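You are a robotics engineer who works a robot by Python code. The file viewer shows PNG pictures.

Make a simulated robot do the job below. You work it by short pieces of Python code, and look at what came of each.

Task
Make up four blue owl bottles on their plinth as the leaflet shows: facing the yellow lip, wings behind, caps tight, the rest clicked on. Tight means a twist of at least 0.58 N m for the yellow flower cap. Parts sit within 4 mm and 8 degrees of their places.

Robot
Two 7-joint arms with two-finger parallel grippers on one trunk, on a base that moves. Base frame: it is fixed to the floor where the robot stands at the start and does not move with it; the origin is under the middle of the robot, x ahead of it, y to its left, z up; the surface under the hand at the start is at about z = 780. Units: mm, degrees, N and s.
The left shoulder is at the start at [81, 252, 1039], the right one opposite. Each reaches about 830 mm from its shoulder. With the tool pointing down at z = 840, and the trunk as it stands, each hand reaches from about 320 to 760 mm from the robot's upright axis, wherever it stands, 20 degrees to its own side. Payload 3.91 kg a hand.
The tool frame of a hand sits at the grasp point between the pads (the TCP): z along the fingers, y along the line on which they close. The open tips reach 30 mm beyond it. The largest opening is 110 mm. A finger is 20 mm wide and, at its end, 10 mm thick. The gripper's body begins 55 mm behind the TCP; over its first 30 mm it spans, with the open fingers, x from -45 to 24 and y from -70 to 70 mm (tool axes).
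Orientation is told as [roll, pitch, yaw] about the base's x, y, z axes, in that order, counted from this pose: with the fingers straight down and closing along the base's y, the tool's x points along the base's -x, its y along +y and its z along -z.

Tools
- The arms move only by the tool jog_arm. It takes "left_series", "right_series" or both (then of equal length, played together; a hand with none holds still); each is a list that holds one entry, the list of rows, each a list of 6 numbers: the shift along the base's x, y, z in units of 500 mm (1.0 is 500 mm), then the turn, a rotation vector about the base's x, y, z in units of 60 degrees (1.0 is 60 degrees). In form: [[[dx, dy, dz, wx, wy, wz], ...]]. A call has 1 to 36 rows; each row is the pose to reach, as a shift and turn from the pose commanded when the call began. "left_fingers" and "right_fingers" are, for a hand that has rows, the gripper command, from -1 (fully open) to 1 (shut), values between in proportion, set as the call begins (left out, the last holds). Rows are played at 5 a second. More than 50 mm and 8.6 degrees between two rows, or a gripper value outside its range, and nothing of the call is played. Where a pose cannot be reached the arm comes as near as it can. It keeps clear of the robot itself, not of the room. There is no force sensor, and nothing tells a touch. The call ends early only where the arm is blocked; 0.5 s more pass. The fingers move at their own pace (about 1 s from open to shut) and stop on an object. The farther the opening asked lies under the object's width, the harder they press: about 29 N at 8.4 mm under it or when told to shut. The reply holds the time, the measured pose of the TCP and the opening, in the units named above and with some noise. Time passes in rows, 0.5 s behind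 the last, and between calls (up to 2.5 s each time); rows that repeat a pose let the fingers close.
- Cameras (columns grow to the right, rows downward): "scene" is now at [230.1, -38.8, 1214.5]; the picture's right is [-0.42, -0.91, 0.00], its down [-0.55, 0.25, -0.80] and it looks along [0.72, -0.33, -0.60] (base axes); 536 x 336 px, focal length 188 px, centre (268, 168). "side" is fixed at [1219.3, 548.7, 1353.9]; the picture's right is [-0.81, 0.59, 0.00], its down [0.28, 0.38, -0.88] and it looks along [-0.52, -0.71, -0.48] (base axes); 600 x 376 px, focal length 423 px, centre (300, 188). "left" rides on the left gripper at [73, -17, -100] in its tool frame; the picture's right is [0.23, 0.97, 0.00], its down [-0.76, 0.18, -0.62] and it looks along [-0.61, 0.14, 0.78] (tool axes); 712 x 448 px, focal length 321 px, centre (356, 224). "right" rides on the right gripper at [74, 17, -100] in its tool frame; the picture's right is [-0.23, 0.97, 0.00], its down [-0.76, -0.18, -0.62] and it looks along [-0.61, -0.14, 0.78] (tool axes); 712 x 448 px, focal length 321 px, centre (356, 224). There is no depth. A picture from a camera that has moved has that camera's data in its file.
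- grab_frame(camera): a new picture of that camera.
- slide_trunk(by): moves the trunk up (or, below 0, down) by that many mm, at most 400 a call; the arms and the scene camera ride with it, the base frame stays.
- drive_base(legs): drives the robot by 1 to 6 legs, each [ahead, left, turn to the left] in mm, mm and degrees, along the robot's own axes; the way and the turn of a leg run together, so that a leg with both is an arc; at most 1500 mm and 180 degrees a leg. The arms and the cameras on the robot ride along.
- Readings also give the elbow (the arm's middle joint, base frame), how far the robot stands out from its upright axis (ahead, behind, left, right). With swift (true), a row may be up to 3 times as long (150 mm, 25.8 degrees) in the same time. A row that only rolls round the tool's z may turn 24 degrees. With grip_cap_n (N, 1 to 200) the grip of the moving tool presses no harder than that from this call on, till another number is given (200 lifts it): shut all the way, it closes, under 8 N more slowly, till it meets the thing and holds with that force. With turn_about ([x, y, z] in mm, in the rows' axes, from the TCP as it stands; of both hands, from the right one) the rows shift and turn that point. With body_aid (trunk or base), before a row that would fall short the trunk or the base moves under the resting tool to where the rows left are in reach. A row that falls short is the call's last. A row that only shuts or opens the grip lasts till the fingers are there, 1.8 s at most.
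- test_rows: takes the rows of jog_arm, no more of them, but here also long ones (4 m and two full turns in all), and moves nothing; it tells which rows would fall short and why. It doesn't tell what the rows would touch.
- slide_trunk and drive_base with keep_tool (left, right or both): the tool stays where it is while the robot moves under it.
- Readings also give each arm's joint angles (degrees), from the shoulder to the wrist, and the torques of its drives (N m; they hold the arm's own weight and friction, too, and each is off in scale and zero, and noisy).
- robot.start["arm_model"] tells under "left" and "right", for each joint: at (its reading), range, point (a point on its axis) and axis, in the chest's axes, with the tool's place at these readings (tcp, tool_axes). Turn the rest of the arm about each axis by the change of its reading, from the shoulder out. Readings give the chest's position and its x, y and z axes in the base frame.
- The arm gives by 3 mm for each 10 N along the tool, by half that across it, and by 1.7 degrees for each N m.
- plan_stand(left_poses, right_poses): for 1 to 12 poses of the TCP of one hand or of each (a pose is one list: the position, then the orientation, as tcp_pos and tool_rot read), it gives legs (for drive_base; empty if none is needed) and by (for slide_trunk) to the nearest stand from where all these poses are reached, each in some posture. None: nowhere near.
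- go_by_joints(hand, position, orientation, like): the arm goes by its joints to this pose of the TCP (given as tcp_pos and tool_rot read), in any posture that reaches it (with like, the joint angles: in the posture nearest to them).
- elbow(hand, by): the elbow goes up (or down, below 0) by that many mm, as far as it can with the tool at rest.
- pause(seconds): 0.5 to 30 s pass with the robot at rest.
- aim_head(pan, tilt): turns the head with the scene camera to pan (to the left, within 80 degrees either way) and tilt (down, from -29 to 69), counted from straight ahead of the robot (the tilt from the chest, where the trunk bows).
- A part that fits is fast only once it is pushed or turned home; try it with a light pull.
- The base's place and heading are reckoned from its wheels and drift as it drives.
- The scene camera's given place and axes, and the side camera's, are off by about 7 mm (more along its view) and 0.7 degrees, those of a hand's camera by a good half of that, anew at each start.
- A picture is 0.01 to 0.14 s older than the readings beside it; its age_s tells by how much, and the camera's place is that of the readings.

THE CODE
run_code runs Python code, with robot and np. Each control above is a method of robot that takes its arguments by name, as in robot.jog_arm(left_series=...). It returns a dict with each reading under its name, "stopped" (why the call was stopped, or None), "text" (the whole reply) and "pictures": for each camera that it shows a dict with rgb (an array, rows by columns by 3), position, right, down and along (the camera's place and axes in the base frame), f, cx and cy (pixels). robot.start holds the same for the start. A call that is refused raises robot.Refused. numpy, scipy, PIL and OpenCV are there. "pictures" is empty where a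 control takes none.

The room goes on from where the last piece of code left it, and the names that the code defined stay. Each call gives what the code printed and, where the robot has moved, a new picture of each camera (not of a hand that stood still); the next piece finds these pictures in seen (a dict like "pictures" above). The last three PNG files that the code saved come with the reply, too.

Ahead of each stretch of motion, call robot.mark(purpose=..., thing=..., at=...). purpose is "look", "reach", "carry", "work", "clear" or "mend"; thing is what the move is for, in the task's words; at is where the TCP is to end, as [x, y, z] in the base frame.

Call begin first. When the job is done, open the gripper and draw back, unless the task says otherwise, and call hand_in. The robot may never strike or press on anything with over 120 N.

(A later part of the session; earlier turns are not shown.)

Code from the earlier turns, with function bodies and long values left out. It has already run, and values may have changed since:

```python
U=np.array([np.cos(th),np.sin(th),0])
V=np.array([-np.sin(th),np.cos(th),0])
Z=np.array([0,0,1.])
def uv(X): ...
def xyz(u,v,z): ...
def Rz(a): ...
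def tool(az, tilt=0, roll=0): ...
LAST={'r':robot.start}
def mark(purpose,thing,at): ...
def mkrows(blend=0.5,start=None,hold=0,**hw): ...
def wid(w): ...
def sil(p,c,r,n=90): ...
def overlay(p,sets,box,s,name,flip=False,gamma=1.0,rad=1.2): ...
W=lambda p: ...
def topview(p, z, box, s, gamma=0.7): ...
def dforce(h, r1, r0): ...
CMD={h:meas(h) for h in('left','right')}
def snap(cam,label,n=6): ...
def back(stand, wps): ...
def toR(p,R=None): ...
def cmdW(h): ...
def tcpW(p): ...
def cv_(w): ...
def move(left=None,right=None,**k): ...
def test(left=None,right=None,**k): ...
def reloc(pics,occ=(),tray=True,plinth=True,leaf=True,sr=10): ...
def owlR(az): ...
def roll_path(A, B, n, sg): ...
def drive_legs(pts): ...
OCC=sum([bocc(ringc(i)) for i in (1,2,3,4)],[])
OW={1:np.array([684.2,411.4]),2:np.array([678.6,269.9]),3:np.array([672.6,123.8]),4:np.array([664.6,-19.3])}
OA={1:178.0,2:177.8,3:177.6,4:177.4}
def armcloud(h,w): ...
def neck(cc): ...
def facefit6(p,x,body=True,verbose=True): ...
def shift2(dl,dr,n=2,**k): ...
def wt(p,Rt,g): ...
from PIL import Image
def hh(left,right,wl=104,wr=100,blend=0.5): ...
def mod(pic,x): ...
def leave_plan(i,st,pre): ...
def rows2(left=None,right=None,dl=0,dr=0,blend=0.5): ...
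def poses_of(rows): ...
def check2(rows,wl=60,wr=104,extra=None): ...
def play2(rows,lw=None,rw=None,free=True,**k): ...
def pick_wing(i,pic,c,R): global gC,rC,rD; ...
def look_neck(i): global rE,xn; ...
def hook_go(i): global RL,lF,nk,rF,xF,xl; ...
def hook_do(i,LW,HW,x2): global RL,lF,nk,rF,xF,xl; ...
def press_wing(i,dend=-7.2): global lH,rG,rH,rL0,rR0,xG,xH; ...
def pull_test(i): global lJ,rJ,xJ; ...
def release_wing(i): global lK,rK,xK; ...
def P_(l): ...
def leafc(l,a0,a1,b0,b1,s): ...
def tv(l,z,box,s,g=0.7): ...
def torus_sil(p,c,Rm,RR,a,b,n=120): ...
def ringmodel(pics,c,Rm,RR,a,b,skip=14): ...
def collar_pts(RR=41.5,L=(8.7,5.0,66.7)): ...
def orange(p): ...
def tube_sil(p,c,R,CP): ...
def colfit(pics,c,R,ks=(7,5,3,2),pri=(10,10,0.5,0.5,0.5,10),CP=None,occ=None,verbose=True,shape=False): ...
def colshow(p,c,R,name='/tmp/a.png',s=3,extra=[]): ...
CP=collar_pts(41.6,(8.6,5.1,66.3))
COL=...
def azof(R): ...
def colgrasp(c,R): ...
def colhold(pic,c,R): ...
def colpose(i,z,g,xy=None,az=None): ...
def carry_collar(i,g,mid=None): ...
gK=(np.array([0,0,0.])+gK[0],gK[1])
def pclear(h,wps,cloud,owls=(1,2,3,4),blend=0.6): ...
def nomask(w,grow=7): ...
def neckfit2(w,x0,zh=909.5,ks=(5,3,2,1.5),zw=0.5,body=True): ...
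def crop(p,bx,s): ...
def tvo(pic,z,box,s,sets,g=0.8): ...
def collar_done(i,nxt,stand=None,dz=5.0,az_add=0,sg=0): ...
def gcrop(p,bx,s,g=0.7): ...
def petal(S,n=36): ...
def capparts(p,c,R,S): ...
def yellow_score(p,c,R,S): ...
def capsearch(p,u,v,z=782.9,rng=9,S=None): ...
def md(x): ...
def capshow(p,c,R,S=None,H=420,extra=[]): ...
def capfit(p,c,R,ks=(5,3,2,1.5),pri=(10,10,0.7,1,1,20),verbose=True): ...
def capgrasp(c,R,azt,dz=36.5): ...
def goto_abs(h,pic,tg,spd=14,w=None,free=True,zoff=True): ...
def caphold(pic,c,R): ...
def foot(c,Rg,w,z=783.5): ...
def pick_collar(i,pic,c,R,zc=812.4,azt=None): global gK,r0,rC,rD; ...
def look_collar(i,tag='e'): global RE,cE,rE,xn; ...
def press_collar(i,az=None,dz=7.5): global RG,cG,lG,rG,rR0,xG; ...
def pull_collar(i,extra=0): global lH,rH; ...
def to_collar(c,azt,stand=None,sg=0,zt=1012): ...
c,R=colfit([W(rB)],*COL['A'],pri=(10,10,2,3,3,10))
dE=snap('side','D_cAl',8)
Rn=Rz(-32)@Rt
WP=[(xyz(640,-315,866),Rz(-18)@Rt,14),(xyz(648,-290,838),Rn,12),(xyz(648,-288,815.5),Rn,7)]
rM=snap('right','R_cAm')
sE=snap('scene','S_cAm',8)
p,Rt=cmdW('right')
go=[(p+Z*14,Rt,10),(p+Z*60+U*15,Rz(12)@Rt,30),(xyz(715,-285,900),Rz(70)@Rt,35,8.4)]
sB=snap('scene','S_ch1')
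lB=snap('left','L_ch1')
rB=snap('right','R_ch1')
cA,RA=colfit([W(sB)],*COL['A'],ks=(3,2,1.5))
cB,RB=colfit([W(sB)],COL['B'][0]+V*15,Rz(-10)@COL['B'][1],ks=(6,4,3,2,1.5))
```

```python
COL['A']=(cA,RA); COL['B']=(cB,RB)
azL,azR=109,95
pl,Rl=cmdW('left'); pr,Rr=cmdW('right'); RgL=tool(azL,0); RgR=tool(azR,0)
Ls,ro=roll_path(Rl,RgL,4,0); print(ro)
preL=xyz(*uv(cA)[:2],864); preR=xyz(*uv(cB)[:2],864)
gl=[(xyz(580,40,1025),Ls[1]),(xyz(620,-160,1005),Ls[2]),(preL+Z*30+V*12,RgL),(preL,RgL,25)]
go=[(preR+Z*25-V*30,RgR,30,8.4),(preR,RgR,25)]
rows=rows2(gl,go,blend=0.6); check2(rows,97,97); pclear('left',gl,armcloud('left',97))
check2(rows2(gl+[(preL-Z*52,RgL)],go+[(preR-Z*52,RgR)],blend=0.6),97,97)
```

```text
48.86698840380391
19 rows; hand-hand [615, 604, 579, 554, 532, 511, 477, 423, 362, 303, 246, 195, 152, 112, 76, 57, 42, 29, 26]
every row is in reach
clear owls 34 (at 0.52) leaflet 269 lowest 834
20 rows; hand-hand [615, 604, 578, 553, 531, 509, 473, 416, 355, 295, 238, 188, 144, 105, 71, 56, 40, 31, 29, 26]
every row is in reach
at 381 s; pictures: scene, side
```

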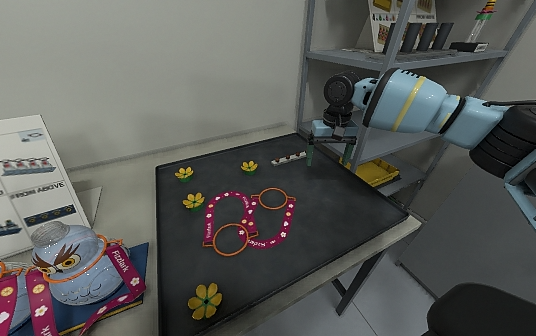

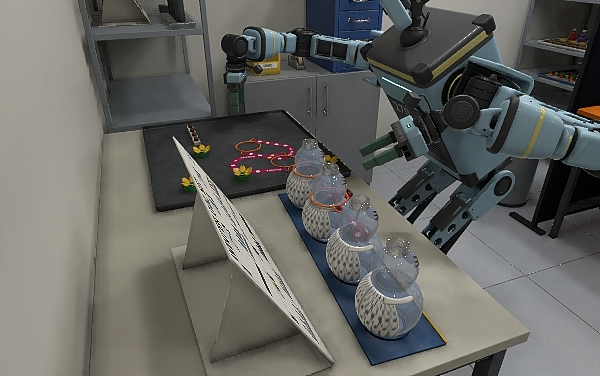

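```python
mark('reach','the two chained collars',toR(preR-Z*50))
r=play2(rows,lw=97)
lB=snap('left','L_ch2'); rB=snap('right','R_ch2'); sB=snap('scene','S_ch2')
cA,RA=colfit([W(lB)],*COL['A'],pri=(10,10,2,3,3,10)); cB,RB=colfit([W(rB)],*COL['B'],pri=(10,10,2,3,3,10))
a=overlay(W(lB),[foot(cA,RgL,97),foot(cA,RgL,88),np.vstack([tube_sil(W(lB),cA,RA,CP)[0]])],(200,0,540,300),2.1,None,gamma=0.7)
b=overlay(W(rB),[foot(cB,RgR,97),foot(cB,RgR,88),np.vstack([tube_sil(W(rB),cB,RB,CP)[0]])],(200,0,540,300),2.1,None,gamma=0.7)
Image.fromarray(np.hstack([np.array(a),np.array(b)])).save('/tmp/a.png')
```

```text
left at [ 649.2 -279.1  862.9] lag [ 0.6 -1.1 -1.1] [-0.   0.2  0.1] w 97.2 q [132, -1, -98, 75, -80, 84, 5] tq [17.2, -0.44, 7.27, -0.62, 0.08, -0.13, -0.01]
  right at [ 727.5 -433.6  863.2] lag [ 1.1  1.7 -0.8] [-0.   0.1  0.1] w 97.5 q [125, 38, -89, 85, 91, -91, -48] tq [18.4, -0.9, 7.29, 1.11, 0.03, -0.4, 0.03]
collar [ 643.6 -280.5  786. ] az 347.9 up [0.3 0.3] n 248 med 0.17 
collar [ 725.6 -434.5  785.8] az 149.9 up [ 0.1 -0.2] n 248 med 0.16
at 386 s; pictures: scene, right, left, side, a.png
```

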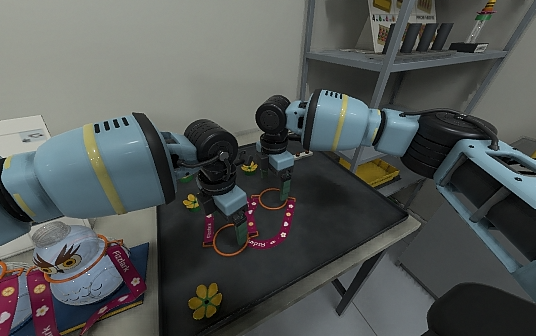

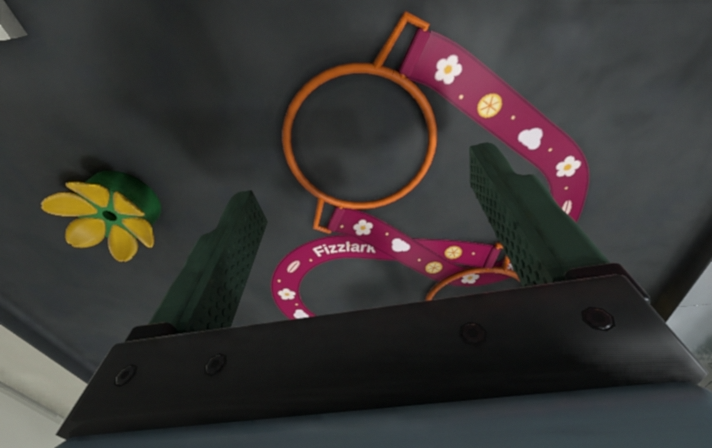

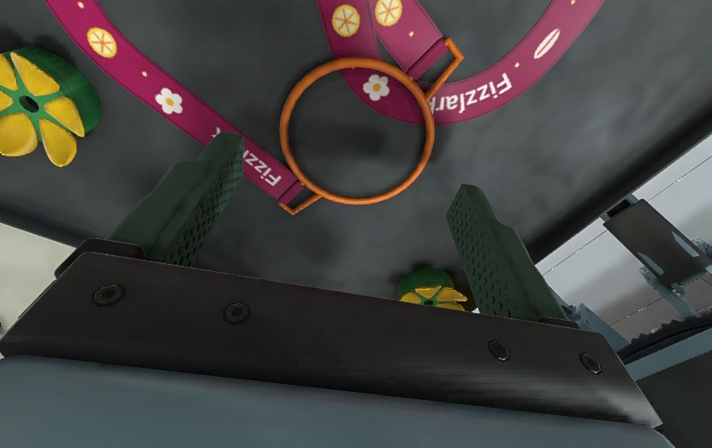

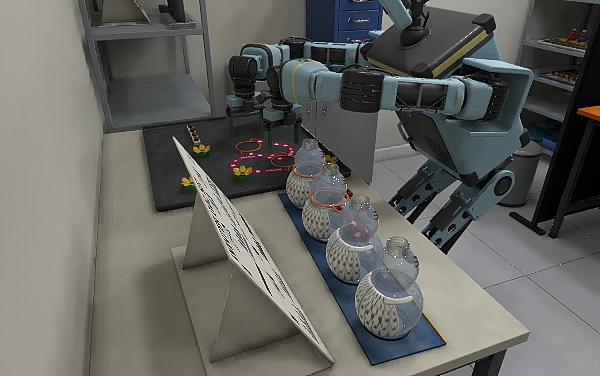

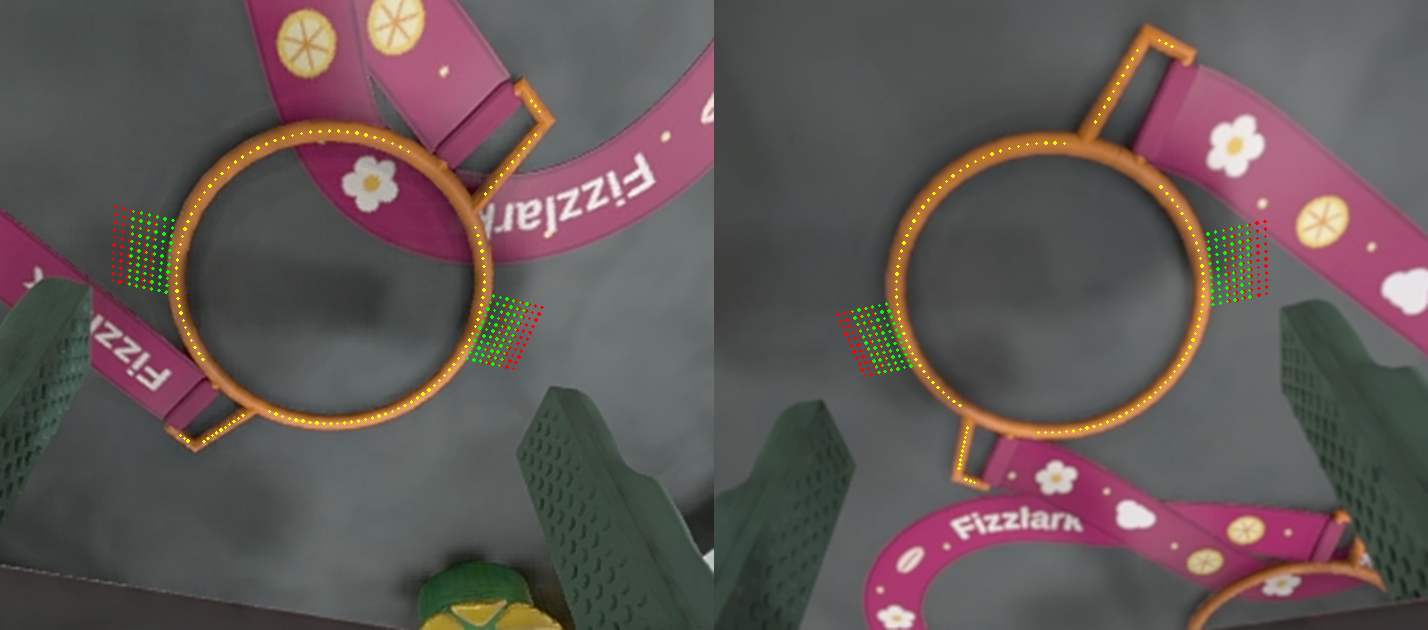

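```python
azL,azR=106,78
def down_wps(h,pic,c,az,zc=812.4):
    p,Rt=tcpW(pic); pc,Rc=cmdW(h); off=pc-p; off[2]=0; pg=xyz(*uv(c)[:2],zc); Rg=tool(az,0)@Rt.T@Rc
    return [(pg+off+Z*14,Rg,14,6),(pg+off,Rg,6)]
gl=down_wps('left',lB,cA,azL); go=down_wps('right',rB,cB,azR); hh(gl,go,97,97); r0=LAST['r']
r=move(left=gl,right=go,free=False); print(dforce('left',r,r0),dforce('right',r,r0))
lC=snap('left','L_ch3'); rC=snap('right','R_ch3')
cA,RA=colfit([W(lC)],cA,RA,pri=(10,10,5,2,2,10)); gA=colhold(lC,cA,RA)
cB,RB=colfit([W(rC)],cB,RB,pri=(10,10,5,2,2,10)); gB=colhold(rC,cB,RB)
aA=-gA[1].T@gA[0]; aB=-gB[1].T@gB[0]
if max(abs(aA[0]),abs(aB[0]),abs(aA[1]),abs(aB[1]))<4 and aB[2]<31 and aA[2]<31.2:
    r=shift2([0,0,0],[0,0,0],1,left_fingers=wid(60),right_fingers=wid(60))
    lD=snap('left','L_ch4'); rD=snap('right','R_ch4')
    cA,RA=colfit([W(lD)],cA,RA,pri=(10,10,5,3,3,10)); gA=colhold(lD,cA,RA)
    cB,RB=colfit([W(rD)],cB,RB,pri=(10,10,5,3,3,10)); gB=colhold(rD,cB,RB)
```

```text
hand-hand [25, 23, 21, 21, 20, 20, 20, 20]
  left at [ 644.7 -276.8  814.6] lag [-0.9 -0.   2.2] [-0.4 -0.   0.1] w 97.1 q [128, -1, -102, 77, -82, 79, 3] tq [13.4, -1.99, 5.69, 0.04, 0.12, -0.24, -0.01]
  right at [ 726.4 -430.8  815.2] lag [-0.4  1.5  2.8] [-0.1  0.2  0.1] w 97.3 q [121, 37, -92, 84, 88, -87, -31] tq [15.36, -2.62, 6.16, 1.45, 0.15, 0.4, 0.28]
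[-0.4 -3.  -7.5  0.4 -0.  -0. ] [ 1.7  3.9 -6.6 -0.1 -0.1 -0.2]
collar [ 643.6 -281.   785.4] az 347.9 up [0.3 0.1] n 248 med 0.22 
ring in tool [ 1.1 -0.8 29.3] axis [ 0.4 -0.3] yaw -61.8
collar [ 725.4 -434.4  785.1] az 149.9 up [-0.1 -0.5] n 246 med 0.19 
ring in tool [ 0.4 -0.8 30.1] axis [0.6 0.1] yaw 108.2
  left at [ 644.8 -276.8  814.5] lag [-0.7  0.   2.1] [-0.2  0.1 -0. ] w 87.9 q [128, -1, -102, 77, -82, 79, 3] tq [14.67, -0.17, 5.41, -0.15, -0.29, -0.31, 0.01]
  right at [ 726.1 -430.5  815.2] lag [-0.7  1.8  2.8] [0.  0.2 0.1] w 87.2 q [121, 37, -92, 84, 88, -87, -31] tq [15.53, -1.05, 5.59, 1.32, 0.04, -0.13, 0.15]
collar [ 642.6 -281.   785.4] az 347.8 up [0.3 0.2] n 220 med 0.27 
ring in tool [ 0.9  0.3 29.2] axis [ 0.1 -0.3] yaw -61.9
collar [ 724.3 -434.2  785.2] az 150.0 up [ 0.  -0.6] n 219 med 0.19 
ring in tool [ 0.8 -0.2 30. ] axis [ 0.6 -0. ] yaw 108.1
at 388 s; pictures: scene, right, left, side
```

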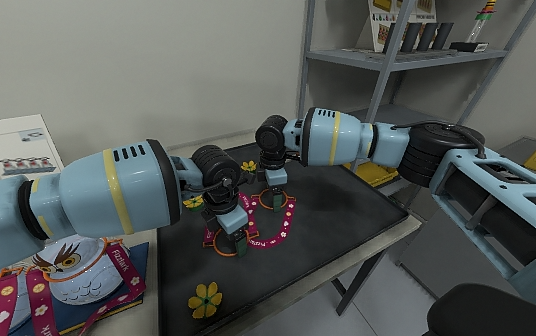

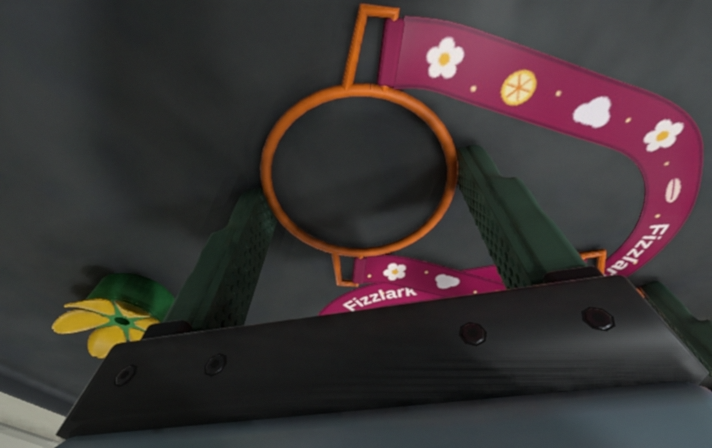

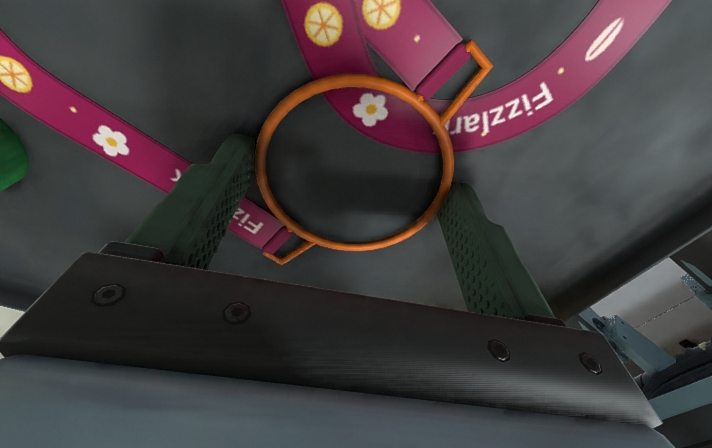

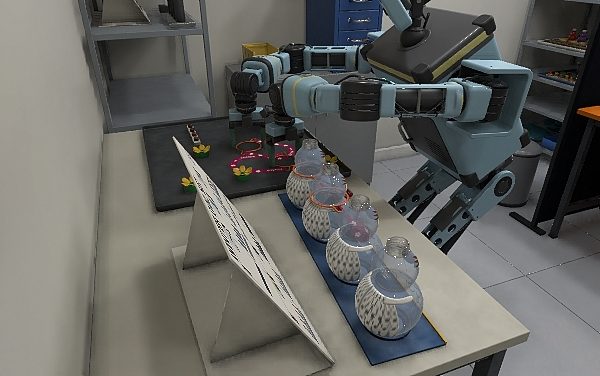

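```python
pl,Rl=cmdW('left'); pr,Rr=cmdW('right')
gl=[(pl+Z*14,Rl,8),(pl+Z*70+V*8,Rz(-12)@Rl,22),(xyz(630,-235,960),Rz(-45)@Rl,25),(xyz(610,-215,1030),Rz(-80)@Rl,25)]
go=[(pr+Z*14,Rr,8),(pr+Z*70-V*4,Rr,22),(xyz(690,-455,960),Rr,25),(xyz(640,-475,1030),Rr,25)]
def rows3(left,right,blend=0.5): return mkrows(left=cv_(left),right=cv_(right),blend=blend,start=CMD)
rows=rows3(gl,go); check2(rows,88,88)
P=poses_of(rows); print([int(np.linalg.norm(a[0]-b[0])) for a,b in zip(P['left'],P['right'])])
```

```text
16 rows; hand-hand [20, 19, 15, 12, 10, 13, 24, 36, 49, 64, 77, 91, 101, 111, 120, 122]
every row is in reach
[175, 175, 176, 179, 183, 190, 198, 207, 216, 225, 233, 240, 247, 254, 260, 261]
at 388 s; pictures: scene, side
```

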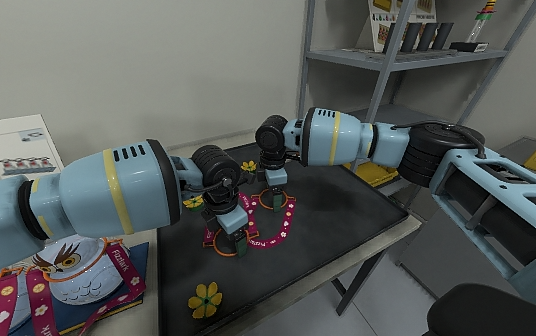

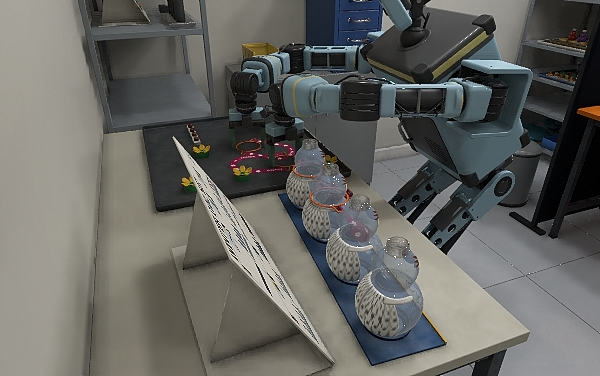

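```python
gl=[(pl+Z*14+V*1,Rl,8),(pl+Z*70+V*20,Rz(-10)@Rl,22),(xyz(630,-230,960),Rz(-45)@Rl,25),(xyz(610,-215,1030),Rz(-80)@Rl,25)]
go=[(pr+Z*14-V*2,Rr,8),(pr+Z*70-V*12,Rr,22),(xyz(690,-460,960),Rr,25),(xyz(640,-475,1030),Rr,25)]
rows=rows3(gl,go); check2(rows,88,88)
mark('carry','the two chained collars, to owls 1 and 2',toR(xyz(677,269,912)))
r=play2(rows)
lD=snap('left','L_ch5'); rD=snap('right','R_ch5'); sD=snap('scene','S_ch5'); dD=snap('side','D_ch5')
c_,R_=colfit([W(lD)],*wt(*tcpW(lD),gA),pri=(10,10,5,5,5,10)); colhold(lD,c_,R_)
c_,R_=colfit([W(rD)],*wt(*tcpW(rD),gB),pri=(10,10,5,5,5,10)); colhold(rD,c_,R_)
Image.fromarray(np.hstack([gcrop(sD,(170,100,370,280),4,0.75),gcrop(dD,(220,50,360,194),5,0.75)])).save('/tmp/a.png')
```

```text
16 rows; hand-hand [20, 18, 16, 16, 23, 30, 38, 47, 58, 70, 83, 95, 105, 113, 120, 122]
every row is in reach
  left at [ 611.6 -210.7 1029.2] lag [-0.8  1.  -0.8] [-0.1 -0.1  0.1] w 87.9 q [143, 11, -83, 87, -71, 101, -75] tq [15.94, 0.95, 7.37, -1.84, 0.0, -0.23, 0.07]
  right at [ 641.8 -470.5 1031.1] lag [0.2 1.3 1.1] [-0.1  0.1  0.2] w 87.2 q [144, 48, -86, 98, 107, -107, -25] tq [14.61, -3.81, 6.34, -1.16, 0.02, -0.49, 0.04]
collar [ 608.4 -214.5  999.9] az 268.4 up [0.1 0.1] n 221 med 0.2 
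ring in tool [ 1.   0.3 29.4] axis [-0.1 -0.1] yaw -62.4
collar [ 640.2 -474.9 1000.8] az 150.0 up [ 0.1 -0.4] n 213 med 0.18 
ring in tool [ 0.9 -0.2 30.1] axis [ 0.4 -0.2] yaw 108.1
at 393 s; pictures: scene, right, left, side, a.png
```

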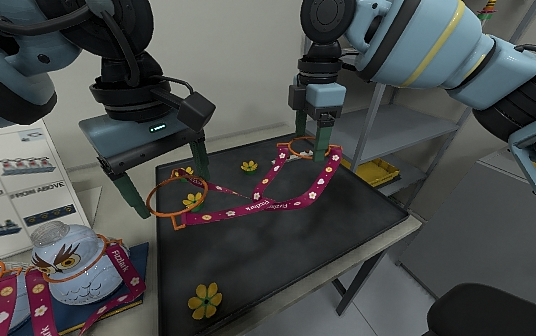

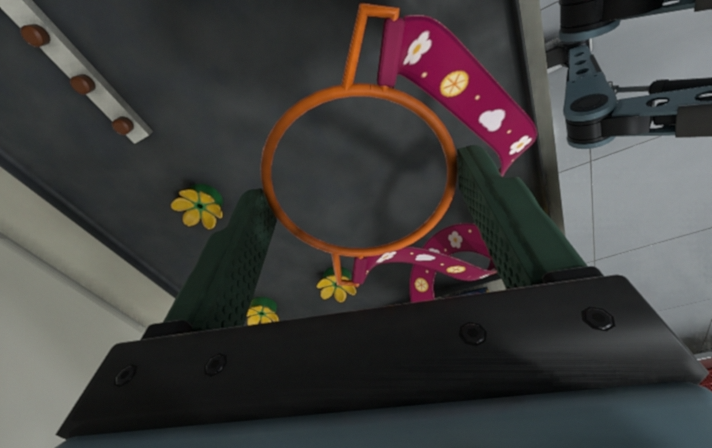

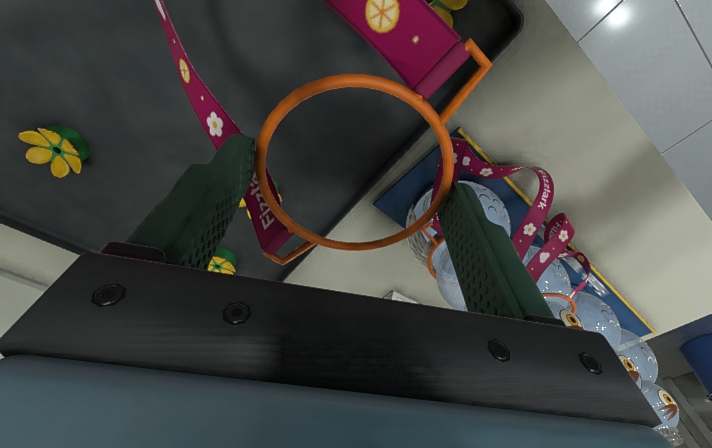

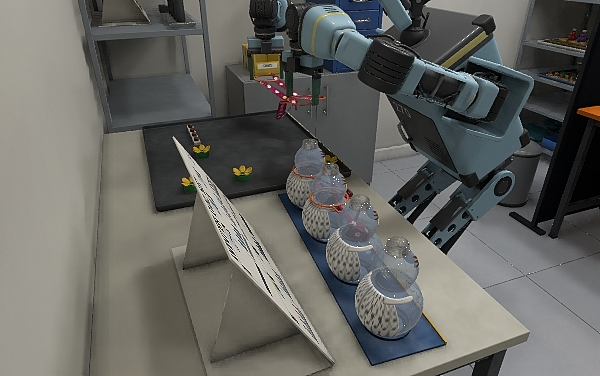

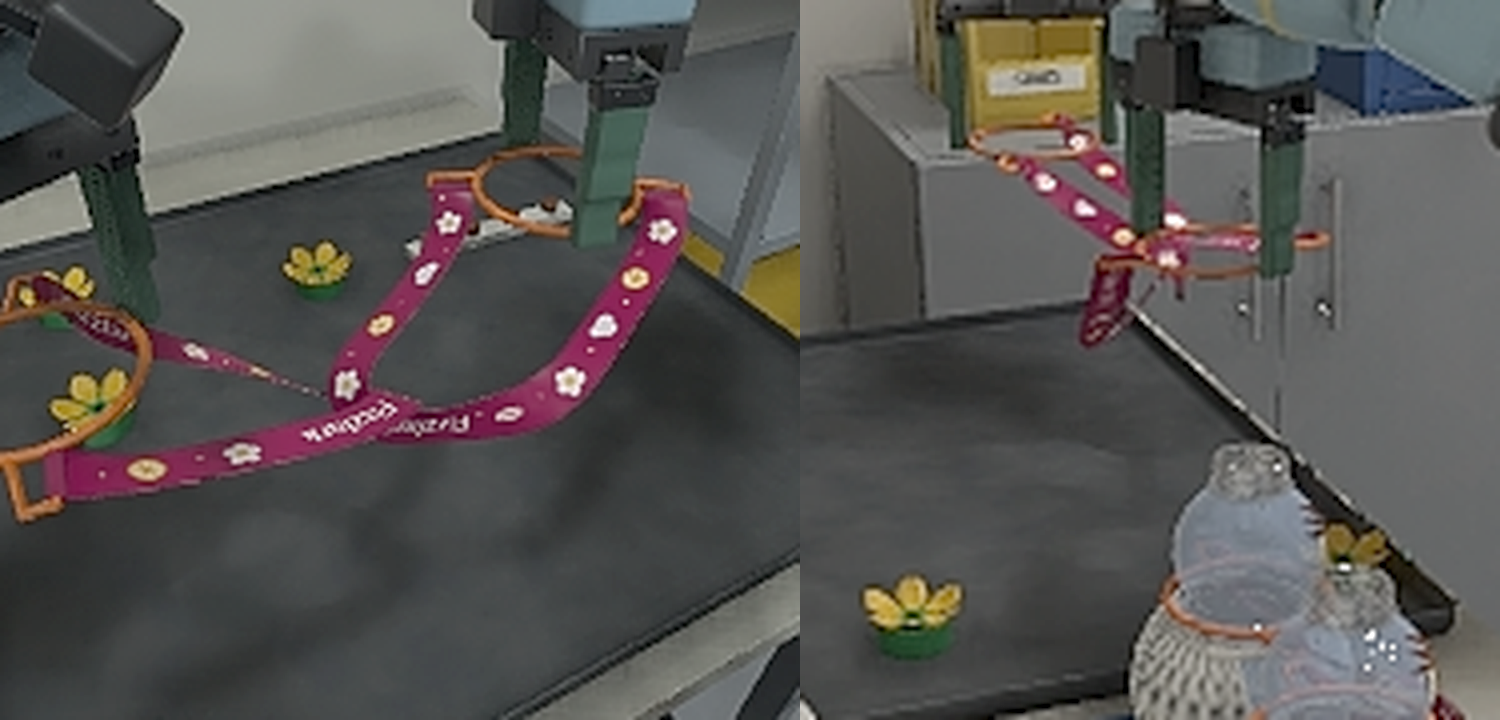

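```python
RLf=owlR(178.5)@gA[1]; RRf=owlR(178.3)@gB[1]
pl,Rl=cmdW('left'); pr,Rr=cmdW('right')
gl=[(xyz(600,-190,1032),Rz(-45)@Rl,25,7),(xyz(580,-190,1034),Rz(-80)@Rl,25,7),(xyz(572,-212,1034),RLf,25,7)]
go=[(xyz(610,-503,1032),Rz(12)@Rr,25),(xyz(585,-500,1032),Rz(24)@Rr,25),(xyz(572,-395,1034),RRf,25)]
rows=rows3(gl,go,0.6); check2(rows,88,88); P=poses_of(rows); print([int(np.linalg.norm(a[0]-b[0])) for a,b in zip(P['left'],P['right'])])
st=(135,415)
for z in (985,875):
    a=back(st,[colpose(1,z,gA)]); b=back(st,[colpose(2,z,gB)]); check2(rows3(gl+a,go+b,0.6),88,88)
```

```text
16 rows; hand-hand [124, 133, 150, 166, 179, 178, 172, 161, 143, 125, 109, 95, 82, 67, 56, 54]
every row is in reach
[262, 268, 278, 290, 299, 303, 303, 296, 283, 267, 252, 236, 220, 200, 185, 182]
18 rows; hand-hand [124, 135, 155, 171, 178, 173, 164, 147, 126, 106, 89, 76, 65, 53, 40, 27, 18, 16]
left hand would fall short: row 17, 18 (row 17: joint 6, 7 at its end (1 is at the shoulder); short by 8.0 mm and 0.0 degrees; another posture of the arm reaches the last pose; with body_aid the robot looks for a place from which the rows are in reach)
19 rows; hand-hand [124, 136, 157, 173, 177, 170, 159, 140, 118, 97, 80, 69, 61, 51, 41, 32, 22, 18, 16]
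every row is in reach
at 393 s; pictures: scene, side
```

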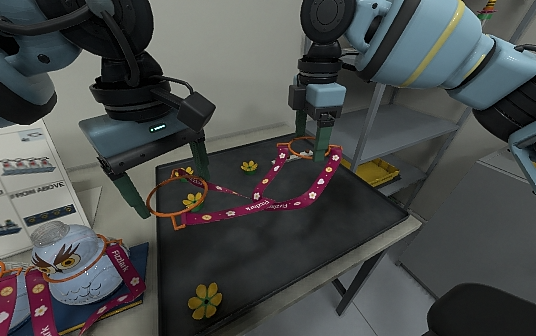

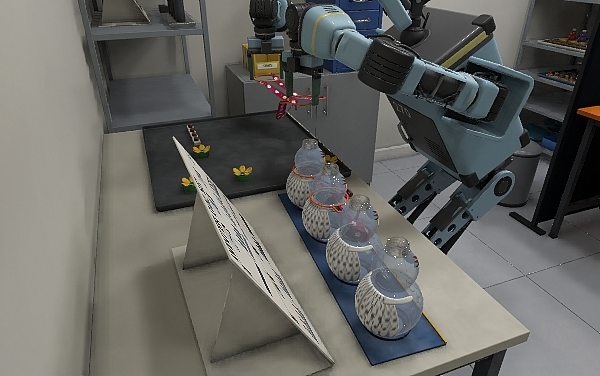

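```python
for st in ((135,450),(165,430),(165,460),(185,445)):
    a=back(st,[colpose(1,980,gA),colpose(1,930,gA),colpose(1,872,gA)]); b=back(st,[colpose(2,980,gB),colpose(2,930,gB),colpose(2,872,gB)])
    print(st,robot.test_rows(**rows3(gl+a,go+b,0.3))['text'][:200])
```

```text
(135, 450) left hand would fall short: row 17, 18, 19, 20 (row 17: joint 7 at its end (1 is at the shoulder); short by 14.0 mm and 0.0 degrees; another posture of the arm reaches the last pose; with body_aid the
(165, 430) every row is in reach
(165, 460) every row is in reach
(185, 445) every row is in reach
at 393 s; pictures: scene, side
```

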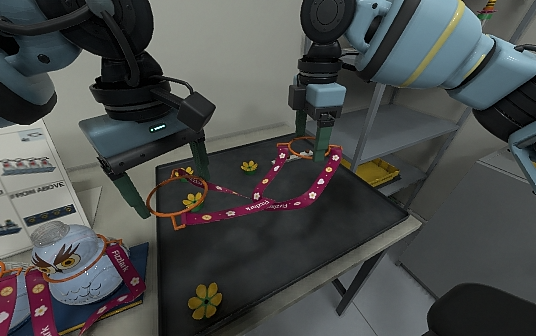

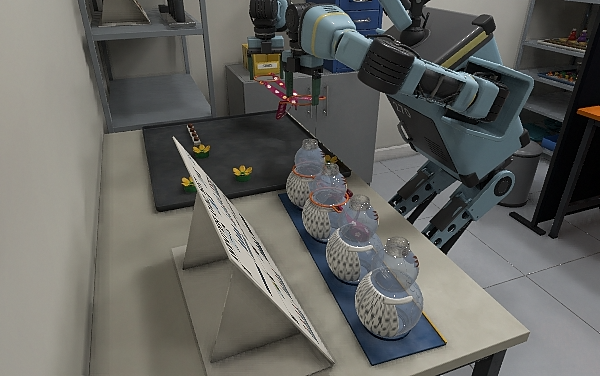

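```python
gl=[(xyz(598,-188,1032),Rz(-45)@Rl,25,7),(xyz(572,-186,1034),Rz(-80)@Rl,25,7),(xyz(560,-208,1034),RLf,25,7)]
go=[(xyz(606,-505,1032),Rz(12)@Rr,25),(xyz(578,-502,1032),Rz(24)@Rr,25),(xyz(560,-388,1034),RRf,25)]
rows=rows3(gl,go,0.6); t=robot.test_rows(**rows)['text']; print(t); assert 'every row' in t
r=play2(rows)
lD=snap('left','L_ch6'); rD=snap('right','R_ch6'); sD=snap('scene','S_ch6'); dD=snap('side','D_ch6')
c_,R_=colfit([W(lD)],*wt(*tcpW(lD),gA),pri=(10,10,5,5,5,10)); colhold(lD,c_,R_)
c_,R_=colfit([W(rD)],*wt(*tcpW(rD),gB),pri=(10,10,5,5,5,10)); colhold(rD,c_,R_)
Image.fromarray(np.hstack([gcrop(sD,(140,120,400,330),3.4,0.75)[:714],gcrop(dD,(270,50,400,192.8),5,0.75)[:714]])).save('/tmp/a.png')
```

```text
every row is in reach
  left at [ 562.8 -203.7 1035.1] lag [0.5 0.9 1.1] [-0.  -0.2 -0. ] w 87.9 q [142, 13, -79, 98, -69, 102, -155] tq [14.59, -0.14, 7.38, -1.42, 0.05, -0.05, -0.05]
  right at [ 562.2 -383.3 1033.9] lag [ 0.3  1.3 -0.1] [ 0.2 -0.1 -0.4] w 87.2 q [146, 43, -82, 114, 114, -104, -31] tq [13.31, -2.22, 6.42, -2.07, 0.13, -0.34, 0.04]
collar [ 560.1 -206.4 1005.4] az 179.0 up [-0.  -0.1] n 222 med 0.21 
ring in tool [ 1.   0.2 29.5] axis [-0.1 -0.2] yaw -62.3
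collar [ 560.8 -388.  1004. ] az 178.0 up [0.1 0.2] n 220 med 0.23 
ring in tool [ 0.9 -0.2 29.9] axis [ 0.3 -0.3] yaw 108.0
at 397 s; pictures: scene, right, left, side, a.png
```

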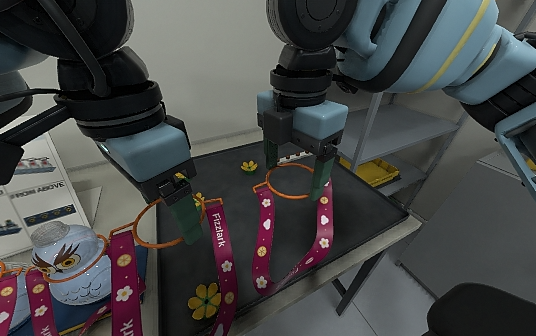

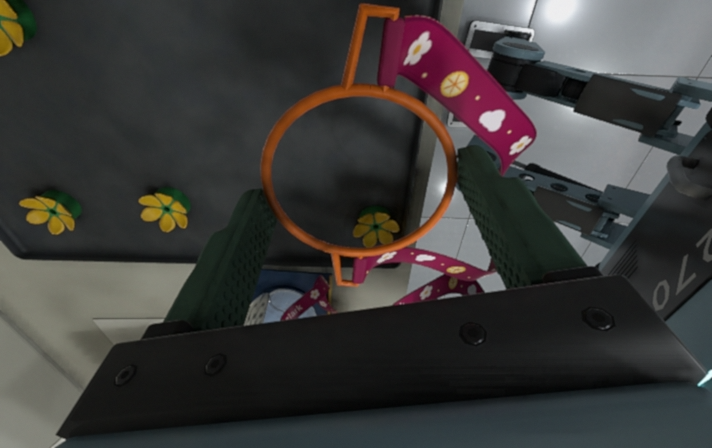

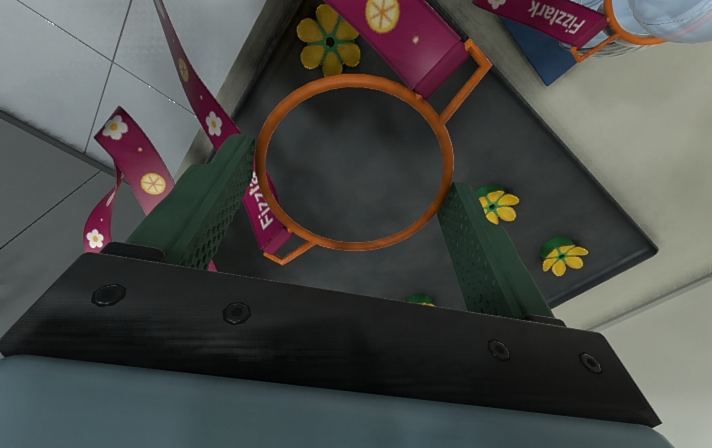

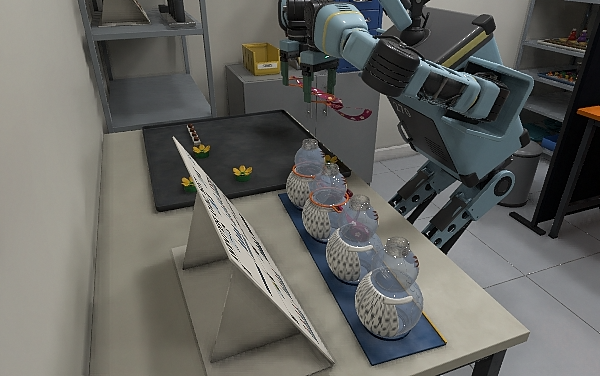

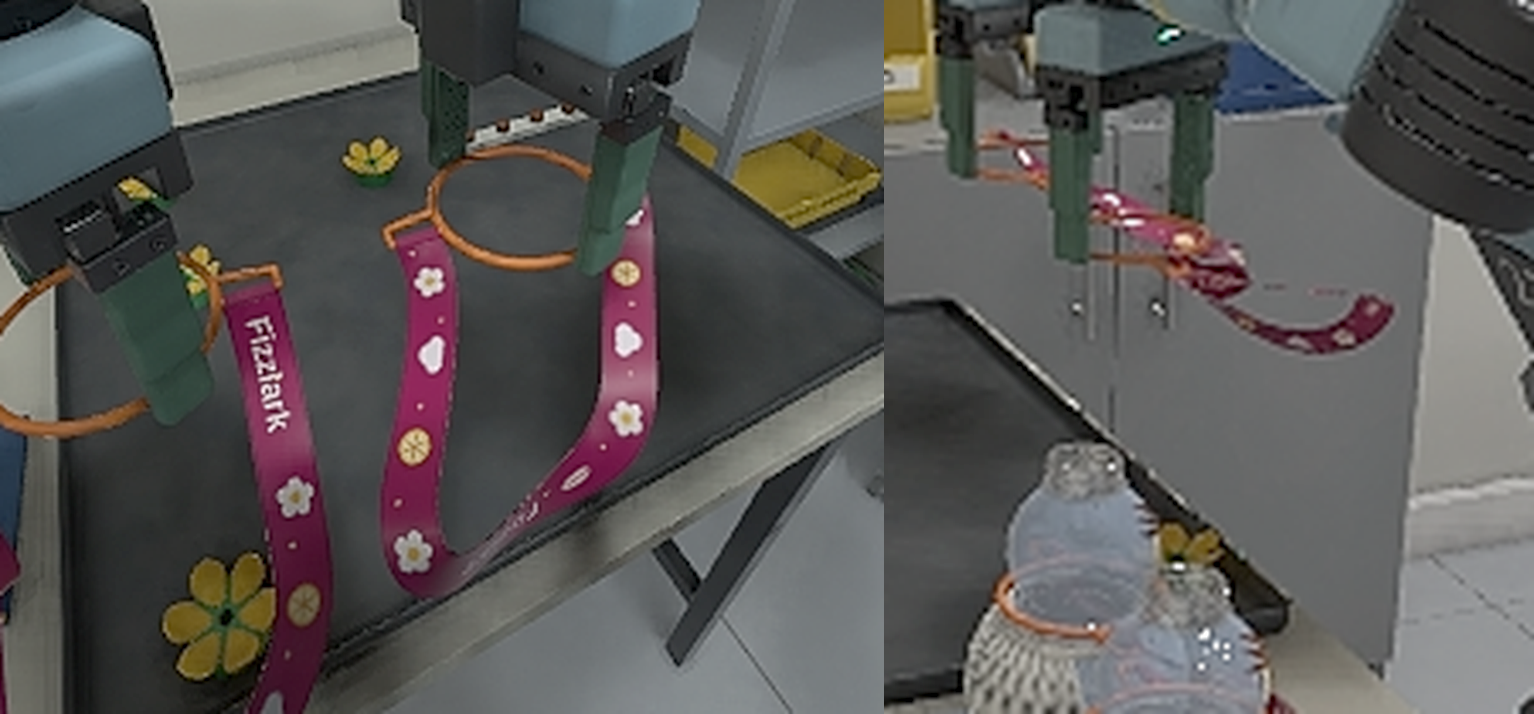

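```python
r=drive_legs([(170,420)])
sB=snap('scene','S_ch7'); lB=snap('left','L_ch7'); rB=snap('right','R_ch7'); dB=snap('side','D_ch7')
print(uv(cmdW('left')[0]),uv(cmdW('right')[0]))
try: cams=reloc([sB,lB,rB],occ=OCC,tray=False,sr=16)
except Exception as ex: print('reloc',ex)
for i in (1,2,3):
    try: x=facefit6(W(sB),[*OW[i],909,OA[i]])
    except Exception as ex: print(i,'no fit')
print(uv(cmdW('left')[0]),uv(cmdW('right')[0]))
```

```text
base (array([164. , 414.7]), np.float64(0.47858057173823776)) stopped None
[ 594.2  423.6 1034.3] [ 595.9  242.5 1033.5]
   S_ch7 pts 70 0.25 edges 47 0.58 shift [-1.2 -0.1 -0.4] [0.04, -0.12, -0.03]
   L_ch7 pts 6 0.3 edges 9 1.32 shift [ 0.1  0.1 -1.1] [0.1, 0.01, -0.04]
   R_ch7 pts 39 0.53 edges 3 1.23 shift [ 1.1  0.1 -1.1] [-0.08, -0.07, 0.01]
epoch 13 [3.94, 6.39, 0.26] base (array([168. , 424.6]), np.float64(0.5611930334424382))
few features 1
S_ch7 1 20 40 [683.8 417.4 907.6 190.   -2.3   2.3] rms 0.63 sd [1.9 0.4 1.5 1.6 0.3 1.1]
S_ch7 5 20 42 [674.5 272.9 909.7 179.8  -0.4   0.4] rms 0.43 sd [1.2 0.5 1.1 1.6 0.2 0.5]
few features 2
S_ch7 2 24 37 [670.8 127.  909.  185.1  -1.5  -1.2] rms 0.21 sd [1.7 1.8 1.3 4.1 0.9 0.9]
[ 598.2  434.1 1034.3] [ 600.1  253.  1033.5]
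at 403 s; pictures: scene, right, left, side
```

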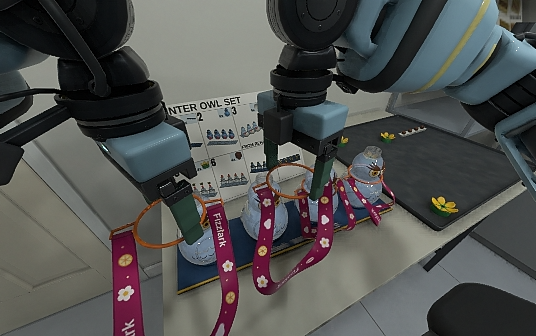

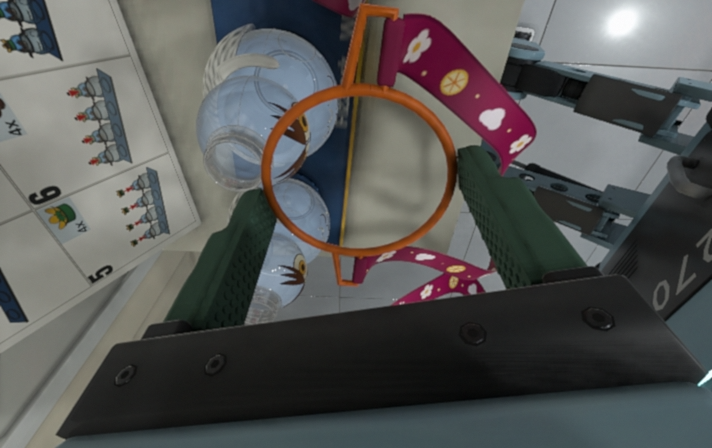

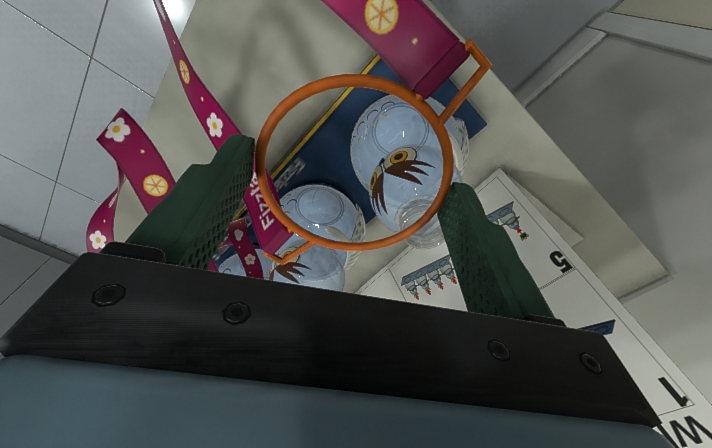

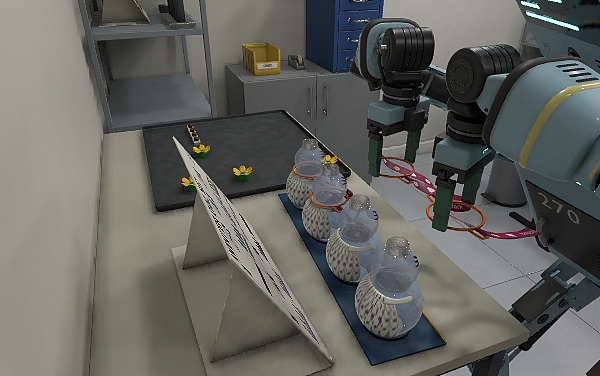

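```python
try: x=facefit6(W(lB),[*OW[1],909,178.8])
except Exception as ex: print('no fit')
x1=neckfit2(W(lB),OW[1],909.5,zw=1); x2_=neckfit2(W(rB),OW[2],909.5,zw=1); print(x1,x2_)
OW[1]=np.array([681.5,414.5]); OW[2]=np.array([676.0,270.5]); OA[1]=178.8; OA[2]=178.5
def over(i,g): 
    a=colpose(i,982,g); b=colpose(i,940,g); return [(a[0]-U*30+Z*6,a[1],26),a+(20,),b+(14,)]
gl=over(1,gA); go=over(2,gB); rows=rows3(gl,go,0.6); check2(rows,88,88)
for h,w,g in(('left',gl,gA),('right',go,gB)):
    pclear(h,w,(np.vstack([CP[0],CP[0]*[-1,1,1]])-g[0])@g[1]); pclear(h,w,armcloud(h,88))
print(robot.test_rows(**rows3(gl+[colpose(1,872,gA)],go+[colpose(2,872,gB)],0.3))['text'])
```

```text
L_ch7 14 10 46 [681.4 413.7 904.9 179.    0.2  -0.1] rms 0.52 sd [0.4 0.3 0.8 0.4 0.2 0.2]
fit n 76 med 0.46 inl 0.64
fit n 119 med 0.92 inl 0.4
[685.  415.2 904.6] [676.4 269.5 909.9]
10 rows; hand-hand [51, 41, 27, 18, 15, 14, 14, 14, 14, 14]
every row is in reach
clear owls 14 (at 0.97) leaflet 150 lowest 940
clear owls 15 (at 0.97) leaflet 139 lowest 939
clear owls 14 (at 0.97) leaflet 164 lowest 940
clear owls 16 (at 0.97) leaflet 153 lowest 940
every row is in reach
at 403 s; pictures: scene, side
```

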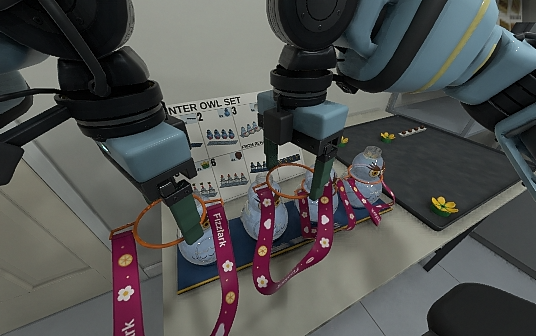

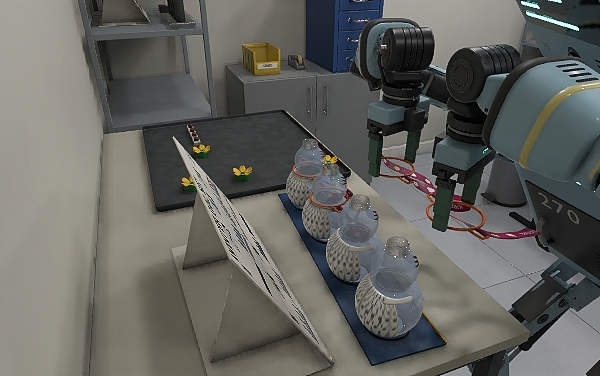

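```python
r=play2(rows)
import io,contextlib
def look2(h,i,g,tag):
    pic=snap(h,'%s_c%d%s'%(h[0].upper(),i,tag)); c,R=colfit([W(pic)],*wt(*tcpW(pic),g),pri=(10,10,5,3,3,10),ks=(4,3,2)); colhold(pic,c,R); best=None
    for du in(-2.5,0,2.5):
        for dv in(-3,0,3):
            for zh in(907.5,910):
                with contextlib.redirect_stdout(io.StringIO()) as f: x=neckfit2(W(pic),OW[i]+[du,dv],zh,ks=(3.5,2.5,1.5),zw=0.6)
                t=f.getvalue().split(); sc=int(t[2])*float(t[6])
                if best is None or sc>best[0]: best=(sc,x,f.getvalue())
    x=best[1]; print(best[2],x,'ring - head',uv(c-xyz(*x)))
    im=colshow(W(pic),c,R,name=None,extra=neck(xyz(*x))+[sil(W(pic),xyz(*x),37.6),sil(W(pic),xyz(*x)-Z*76.2,55.6)],s=2.6)
    return pic,c,R,x,np.array(im.resize((int(im.width*720/im.height),720)))
EL=look2('left',1,gA,'e'); ER=look2('right',2,gB,'e')
Image.fromarray(np.hstack([EL[4],ER[4]])).save('/tmp/a.png')
```

```text
left at [681.7 405.6 969.2] lag [-0.3 -0.3  0.1] [ 0.1 -0.   0.1] w 87.9 q [135, 8, -84, 82, -79, 99, -168] tq [17.44, 1.0, 7.85, -1.46, 0.03, -0.03, -0.04]
  right at [674.3 264.  968.9] lag [-0.9  0.  -1.1] [ 0.2 -0.1  0.3] w 87.2 q [137, 37, -87, 102, 103, -99, -39] tq [16.37, -2.33, 6.83, -1.03, 0.11, -0.52, 0.11]
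collar [681.1 414.2 939.9] az 179.3 up [ 0.1 -0.4] n 221 med 0.25 
ring in tool [ 1.   0.2 29.3] axis [-0.2 -0.3] yaw -62.3
fit n 169 med 0.47 inl 0.67
 [680.  415.6 907.6] ring - head [ 1.1 -1.4 32.3]
collar [675.5 270.5 939. ] az 178.8 up [0.  0.1] n 220 med 0.26 
ring in tool [ 0.9 -0.3 30.2] axis [ 0.3 -0.2] yaw 108.0
fit n 144 med 0.32 inl 0.79
 [674.  272.  910.2] ring - head [ 1.4 -1.5 28.9]
at 405 s; pictures: scene, right, left, side, a.png
```

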